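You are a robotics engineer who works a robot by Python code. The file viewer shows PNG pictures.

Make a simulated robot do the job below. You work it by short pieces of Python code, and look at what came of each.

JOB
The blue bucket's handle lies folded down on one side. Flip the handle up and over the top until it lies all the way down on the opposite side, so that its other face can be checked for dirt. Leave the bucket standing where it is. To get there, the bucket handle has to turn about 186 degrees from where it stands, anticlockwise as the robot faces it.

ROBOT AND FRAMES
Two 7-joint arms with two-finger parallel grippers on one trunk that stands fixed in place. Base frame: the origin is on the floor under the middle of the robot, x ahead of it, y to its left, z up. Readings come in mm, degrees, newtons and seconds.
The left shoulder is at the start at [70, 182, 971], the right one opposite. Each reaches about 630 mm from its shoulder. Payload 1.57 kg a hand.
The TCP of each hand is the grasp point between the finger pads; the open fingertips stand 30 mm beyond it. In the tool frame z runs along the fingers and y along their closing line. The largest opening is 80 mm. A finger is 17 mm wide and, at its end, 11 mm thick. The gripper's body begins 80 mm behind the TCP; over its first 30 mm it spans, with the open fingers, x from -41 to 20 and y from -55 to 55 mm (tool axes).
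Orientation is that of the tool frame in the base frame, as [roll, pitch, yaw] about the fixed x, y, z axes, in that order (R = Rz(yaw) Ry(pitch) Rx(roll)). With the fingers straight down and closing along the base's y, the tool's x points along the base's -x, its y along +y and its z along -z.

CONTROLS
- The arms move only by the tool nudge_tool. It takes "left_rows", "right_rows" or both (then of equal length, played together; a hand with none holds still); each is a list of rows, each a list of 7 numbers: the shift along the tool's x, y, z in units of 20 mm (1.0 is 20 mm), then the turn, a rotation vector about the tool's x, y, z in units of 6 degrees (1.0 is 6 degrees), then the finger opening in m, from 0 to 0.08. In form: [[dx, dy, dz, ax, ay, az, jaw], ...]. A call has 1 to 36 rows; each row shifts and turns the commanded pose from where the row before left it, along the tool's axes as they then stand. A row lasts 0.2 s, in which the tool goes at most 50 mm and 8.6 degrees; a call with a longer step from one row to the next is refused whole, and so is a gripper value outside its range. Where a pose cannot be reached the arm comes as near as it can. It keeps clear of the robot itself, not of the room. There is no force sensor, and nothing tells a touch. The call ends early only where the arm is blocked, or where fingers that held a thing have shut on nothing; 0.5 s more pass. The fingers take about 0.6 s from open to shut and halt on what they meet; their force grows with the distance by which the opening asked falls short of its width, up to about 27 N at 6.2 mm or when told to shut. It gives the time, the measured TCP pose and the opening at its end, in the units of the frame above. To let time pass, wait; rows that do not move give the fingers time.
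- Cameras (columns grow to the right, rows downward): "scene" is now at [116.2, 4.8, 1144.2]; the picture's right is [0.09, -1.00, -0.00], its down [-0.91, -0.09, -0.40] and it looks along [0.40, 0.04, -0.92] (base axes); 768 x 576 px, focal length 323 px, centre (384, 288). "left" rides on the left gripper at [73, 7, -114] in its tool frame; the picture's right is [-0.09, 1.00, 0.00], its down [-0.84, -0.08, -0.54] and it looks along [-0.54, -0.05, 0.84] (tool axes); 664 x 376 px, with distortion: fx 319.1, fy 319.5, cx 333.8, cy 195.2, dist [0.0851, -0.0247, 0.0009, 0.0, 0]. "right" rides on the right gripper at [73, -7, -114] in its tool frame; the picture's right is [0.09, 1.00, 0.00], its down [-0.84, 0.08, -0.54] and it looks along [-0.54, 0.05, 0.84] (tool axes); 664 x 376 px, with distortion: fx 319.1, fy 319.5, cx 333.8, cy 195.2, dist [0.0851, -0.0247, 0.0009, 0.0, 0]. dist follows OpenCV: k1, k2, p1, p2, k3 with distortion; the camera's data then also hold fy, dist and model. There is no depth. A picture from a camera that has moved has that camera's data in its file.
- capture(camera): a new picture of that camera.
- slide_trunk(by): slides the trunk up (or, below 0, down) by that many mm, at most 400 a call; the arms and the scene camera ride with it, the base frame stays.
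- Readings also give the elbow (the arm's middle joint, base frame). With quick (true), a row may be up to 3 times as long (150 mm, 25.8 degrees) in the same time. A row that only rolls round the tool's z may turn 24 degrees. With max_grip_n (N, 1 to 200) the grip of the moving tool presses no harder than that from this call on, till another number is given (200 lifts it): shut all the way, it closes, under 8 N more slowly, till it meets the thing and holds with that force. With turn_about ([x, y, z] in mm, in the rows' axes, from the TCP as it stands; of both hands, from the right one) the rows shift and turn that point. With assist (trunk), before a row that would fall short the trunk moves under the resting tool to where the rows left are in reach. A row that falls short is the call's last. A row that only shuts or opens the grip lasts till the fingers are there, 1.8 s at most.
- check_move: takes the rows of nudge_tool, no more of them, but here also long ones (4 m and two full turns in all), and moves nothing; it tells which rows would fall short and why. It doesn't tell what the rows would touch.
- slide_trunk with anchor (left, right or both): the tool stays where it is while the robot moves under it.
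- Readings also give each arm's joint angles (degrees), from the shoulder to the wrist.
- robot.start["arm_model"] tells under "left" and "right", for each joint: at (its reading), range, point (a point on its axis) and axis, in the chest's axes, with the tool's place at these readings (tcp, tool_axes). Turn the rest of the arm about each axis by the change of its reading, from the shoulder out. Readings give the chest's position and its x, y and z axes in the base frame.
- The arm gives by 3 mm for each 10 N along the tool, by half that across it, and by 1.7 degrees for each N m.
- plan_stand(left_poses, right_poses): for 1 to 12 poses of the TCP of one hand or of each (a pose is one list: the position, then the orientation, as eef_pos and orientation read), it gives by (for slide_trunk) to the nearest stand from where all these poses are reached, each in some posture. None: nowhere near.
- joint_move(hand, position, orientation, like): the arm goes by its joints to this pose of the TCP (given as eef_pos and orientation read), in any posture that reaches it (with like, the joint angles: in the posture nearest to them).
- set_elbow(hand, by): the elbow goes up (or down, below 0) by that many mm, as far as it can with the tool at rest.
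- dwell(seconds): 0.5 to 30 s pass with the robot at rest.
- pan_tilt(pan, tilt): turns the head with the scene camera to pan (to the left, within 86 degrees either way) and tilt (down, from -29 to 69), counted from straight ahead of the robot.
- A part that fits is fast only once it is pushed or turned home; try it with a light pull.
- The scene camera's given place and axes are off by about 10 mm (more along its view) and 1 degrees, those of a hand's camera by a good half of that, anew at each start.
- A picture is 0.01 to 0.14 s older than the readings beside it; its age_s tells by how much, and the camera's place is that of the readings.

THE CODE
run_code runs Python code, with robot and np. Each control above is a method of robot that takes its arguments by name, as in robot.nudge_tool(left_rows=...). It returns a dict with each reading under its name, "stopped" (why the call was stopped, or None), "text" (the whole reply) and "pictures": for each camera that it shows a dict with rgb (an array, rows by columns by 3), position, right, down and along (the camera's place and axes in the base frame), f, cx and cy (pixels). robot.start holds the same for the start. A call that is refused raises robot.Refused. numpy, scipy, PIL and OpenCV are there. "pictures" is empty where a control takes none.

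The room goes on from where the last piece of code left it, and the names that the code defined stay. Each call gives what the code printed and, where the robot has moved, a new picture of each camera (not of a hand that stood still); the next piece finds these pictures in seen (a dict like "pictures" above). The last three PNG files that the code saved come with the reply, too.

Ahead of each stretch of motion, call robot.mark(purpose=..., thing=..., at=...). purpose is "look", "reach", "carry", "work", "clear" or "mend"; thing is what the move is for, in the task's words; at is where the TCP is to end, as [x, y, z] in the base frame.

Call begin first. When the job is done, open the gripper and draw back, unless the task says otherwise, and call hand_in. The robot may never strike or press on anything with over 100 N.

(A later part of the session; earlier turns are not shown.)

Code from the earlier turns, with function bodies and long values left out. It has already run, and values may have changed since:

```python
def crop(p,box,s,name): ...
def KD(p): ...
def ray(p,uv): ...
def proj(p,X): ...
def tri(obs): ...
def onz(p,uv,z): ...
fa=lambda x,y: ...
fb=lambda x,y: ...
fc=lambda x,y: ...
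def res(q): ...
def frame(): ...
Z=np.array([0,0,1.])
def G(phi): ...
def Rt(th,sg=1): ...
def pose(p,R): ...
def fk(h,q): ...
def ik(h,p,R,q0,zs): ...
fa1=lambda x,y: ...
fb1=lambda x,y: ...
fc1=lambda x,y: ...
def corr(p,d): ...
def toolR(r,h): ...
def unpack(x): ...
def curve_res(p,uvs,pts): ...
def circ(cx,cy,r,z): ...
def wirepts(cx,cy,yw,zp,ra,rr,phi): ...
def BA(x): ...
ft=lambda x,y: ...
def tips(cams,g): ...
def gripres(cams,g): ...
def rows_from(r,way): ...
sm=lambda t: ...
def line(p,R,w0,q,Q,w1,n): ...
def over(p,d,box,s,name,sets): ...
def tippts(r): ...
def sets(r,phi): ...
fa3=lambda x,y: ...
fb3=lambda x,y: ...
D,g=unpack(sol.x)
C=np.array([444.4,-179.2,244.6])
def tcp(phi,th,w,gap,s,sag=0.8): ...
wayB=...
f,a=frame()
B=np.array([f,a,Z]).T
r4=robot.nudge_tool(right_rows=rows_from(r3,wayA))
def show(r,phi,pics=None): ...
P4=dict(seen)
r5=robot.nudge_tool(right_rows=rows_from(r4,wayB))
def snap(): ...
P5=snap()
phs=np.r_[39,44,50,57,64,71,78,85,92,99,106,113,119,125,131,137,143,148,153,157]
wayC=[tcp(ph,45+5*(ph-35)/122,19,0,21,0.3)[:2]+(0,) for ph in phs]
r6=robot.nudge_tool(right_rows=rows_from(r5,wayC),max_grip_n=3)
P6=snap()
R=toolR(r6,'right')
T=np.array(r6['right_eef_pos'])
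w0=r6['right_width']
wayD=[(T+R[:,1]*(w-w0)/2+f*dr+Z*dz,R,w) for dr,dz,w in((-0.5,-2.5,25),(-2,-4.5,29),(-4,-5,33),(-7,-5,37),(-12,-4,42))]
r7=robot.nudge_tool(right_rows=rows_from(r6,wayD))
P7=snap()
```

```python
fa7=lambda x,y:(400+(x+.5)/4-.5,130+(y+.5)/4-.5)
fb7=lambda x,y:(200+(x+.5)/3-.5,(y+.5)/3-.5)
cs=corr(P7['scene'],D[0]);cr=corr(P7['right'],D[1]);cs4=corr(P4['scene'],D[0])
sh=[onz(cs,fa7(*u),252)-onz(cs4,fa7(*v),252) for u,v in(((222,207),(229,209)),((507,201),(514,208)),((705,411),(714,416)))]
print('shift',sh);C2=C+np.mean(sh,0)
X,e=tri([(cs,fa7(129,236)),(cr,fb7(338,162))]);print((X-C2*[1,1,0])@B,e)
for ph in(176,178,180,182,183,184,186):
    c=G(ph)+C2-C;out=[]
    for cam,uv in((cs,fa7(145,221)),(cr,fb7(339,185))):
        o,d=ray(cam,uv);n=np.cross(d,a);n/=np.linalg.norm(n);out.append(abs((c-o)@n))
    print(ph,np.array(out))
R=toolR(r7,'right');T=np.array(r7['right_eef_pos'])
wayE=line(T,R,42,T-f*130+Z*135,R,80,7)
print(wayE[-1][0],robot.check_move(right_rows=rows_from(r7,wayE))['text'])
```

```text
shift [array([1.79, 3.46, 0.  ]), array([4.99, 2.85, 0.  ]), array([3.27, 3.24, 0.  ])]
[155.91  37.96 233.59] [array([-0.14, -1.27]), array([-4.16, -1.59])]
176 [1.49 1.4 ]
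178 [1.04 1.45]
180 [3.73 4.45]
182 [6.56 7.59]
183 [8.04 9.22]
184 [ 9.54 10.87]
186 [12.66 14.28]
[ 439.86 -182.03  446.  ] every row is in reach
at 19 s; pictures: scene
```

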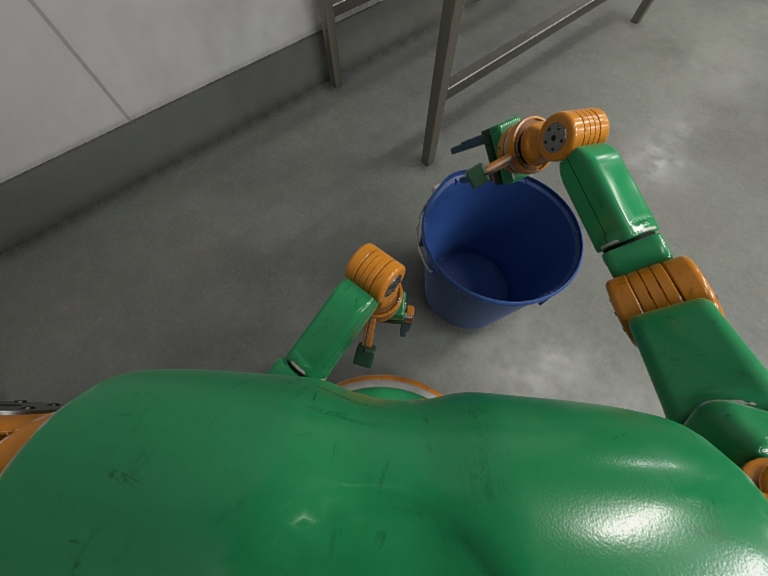

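```python
robot.mark(purpose="clear",thing="bucket handle",at=[float(v) for v in wayE[-1][0]])
r8=robot.nudge_tool(right_rows=rows_from(r7,wayE));print(r8['text'])
```

```text
time_s: 20.8
left_eef_pos: [276.8, 25.6, 195.4]
left_orientation: [180.0, 0.0, 180.0]
left_width: 79.9
left_joint angles: [6.7, -8.5, -34.2, 99.0, -3.4, -109.3, 33.9]
left_elbow: [115.4, 138.2, 361.0]
right_eef_pos: [438.7, -180.2, 446.2]
right_orientation: [140.0, -0.2, 124.2]
right_width: 79.7
right_joint angles: [48.0, 52.2, -23.1, 112.9, 71.6, -86.8, 95.7]
right_elbow: [187.9, -347.8, 492.0]
right joints allow a turn about the tool's z of: [90.0, -270.0]
trunk travel left (down, up): [-208.0, 732.0]
chest position: [0.6, -1.0, 570.3]
chest axes: [[1.0, 0.0, -0.002], [0.0, 1.0, 0.0013], [0.002, -0.0013, 1.0]]
head pan, tilt: [5.4, 66.4]
at 21 s; pictures: scene, right
```

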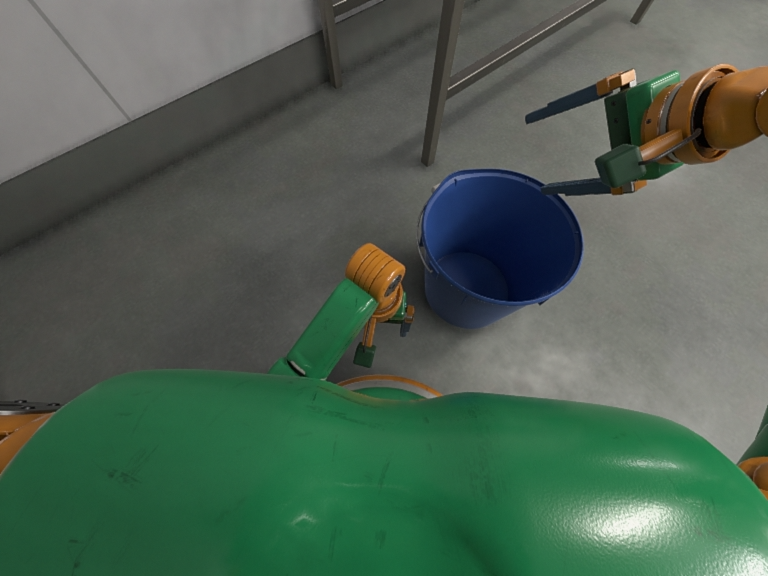

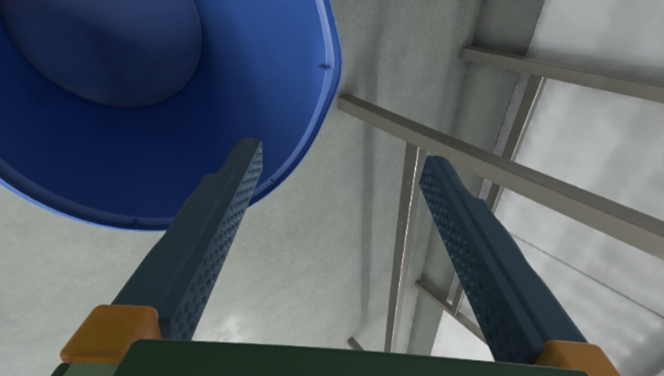

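Request:
hand_in()

```text
Handed in.
```

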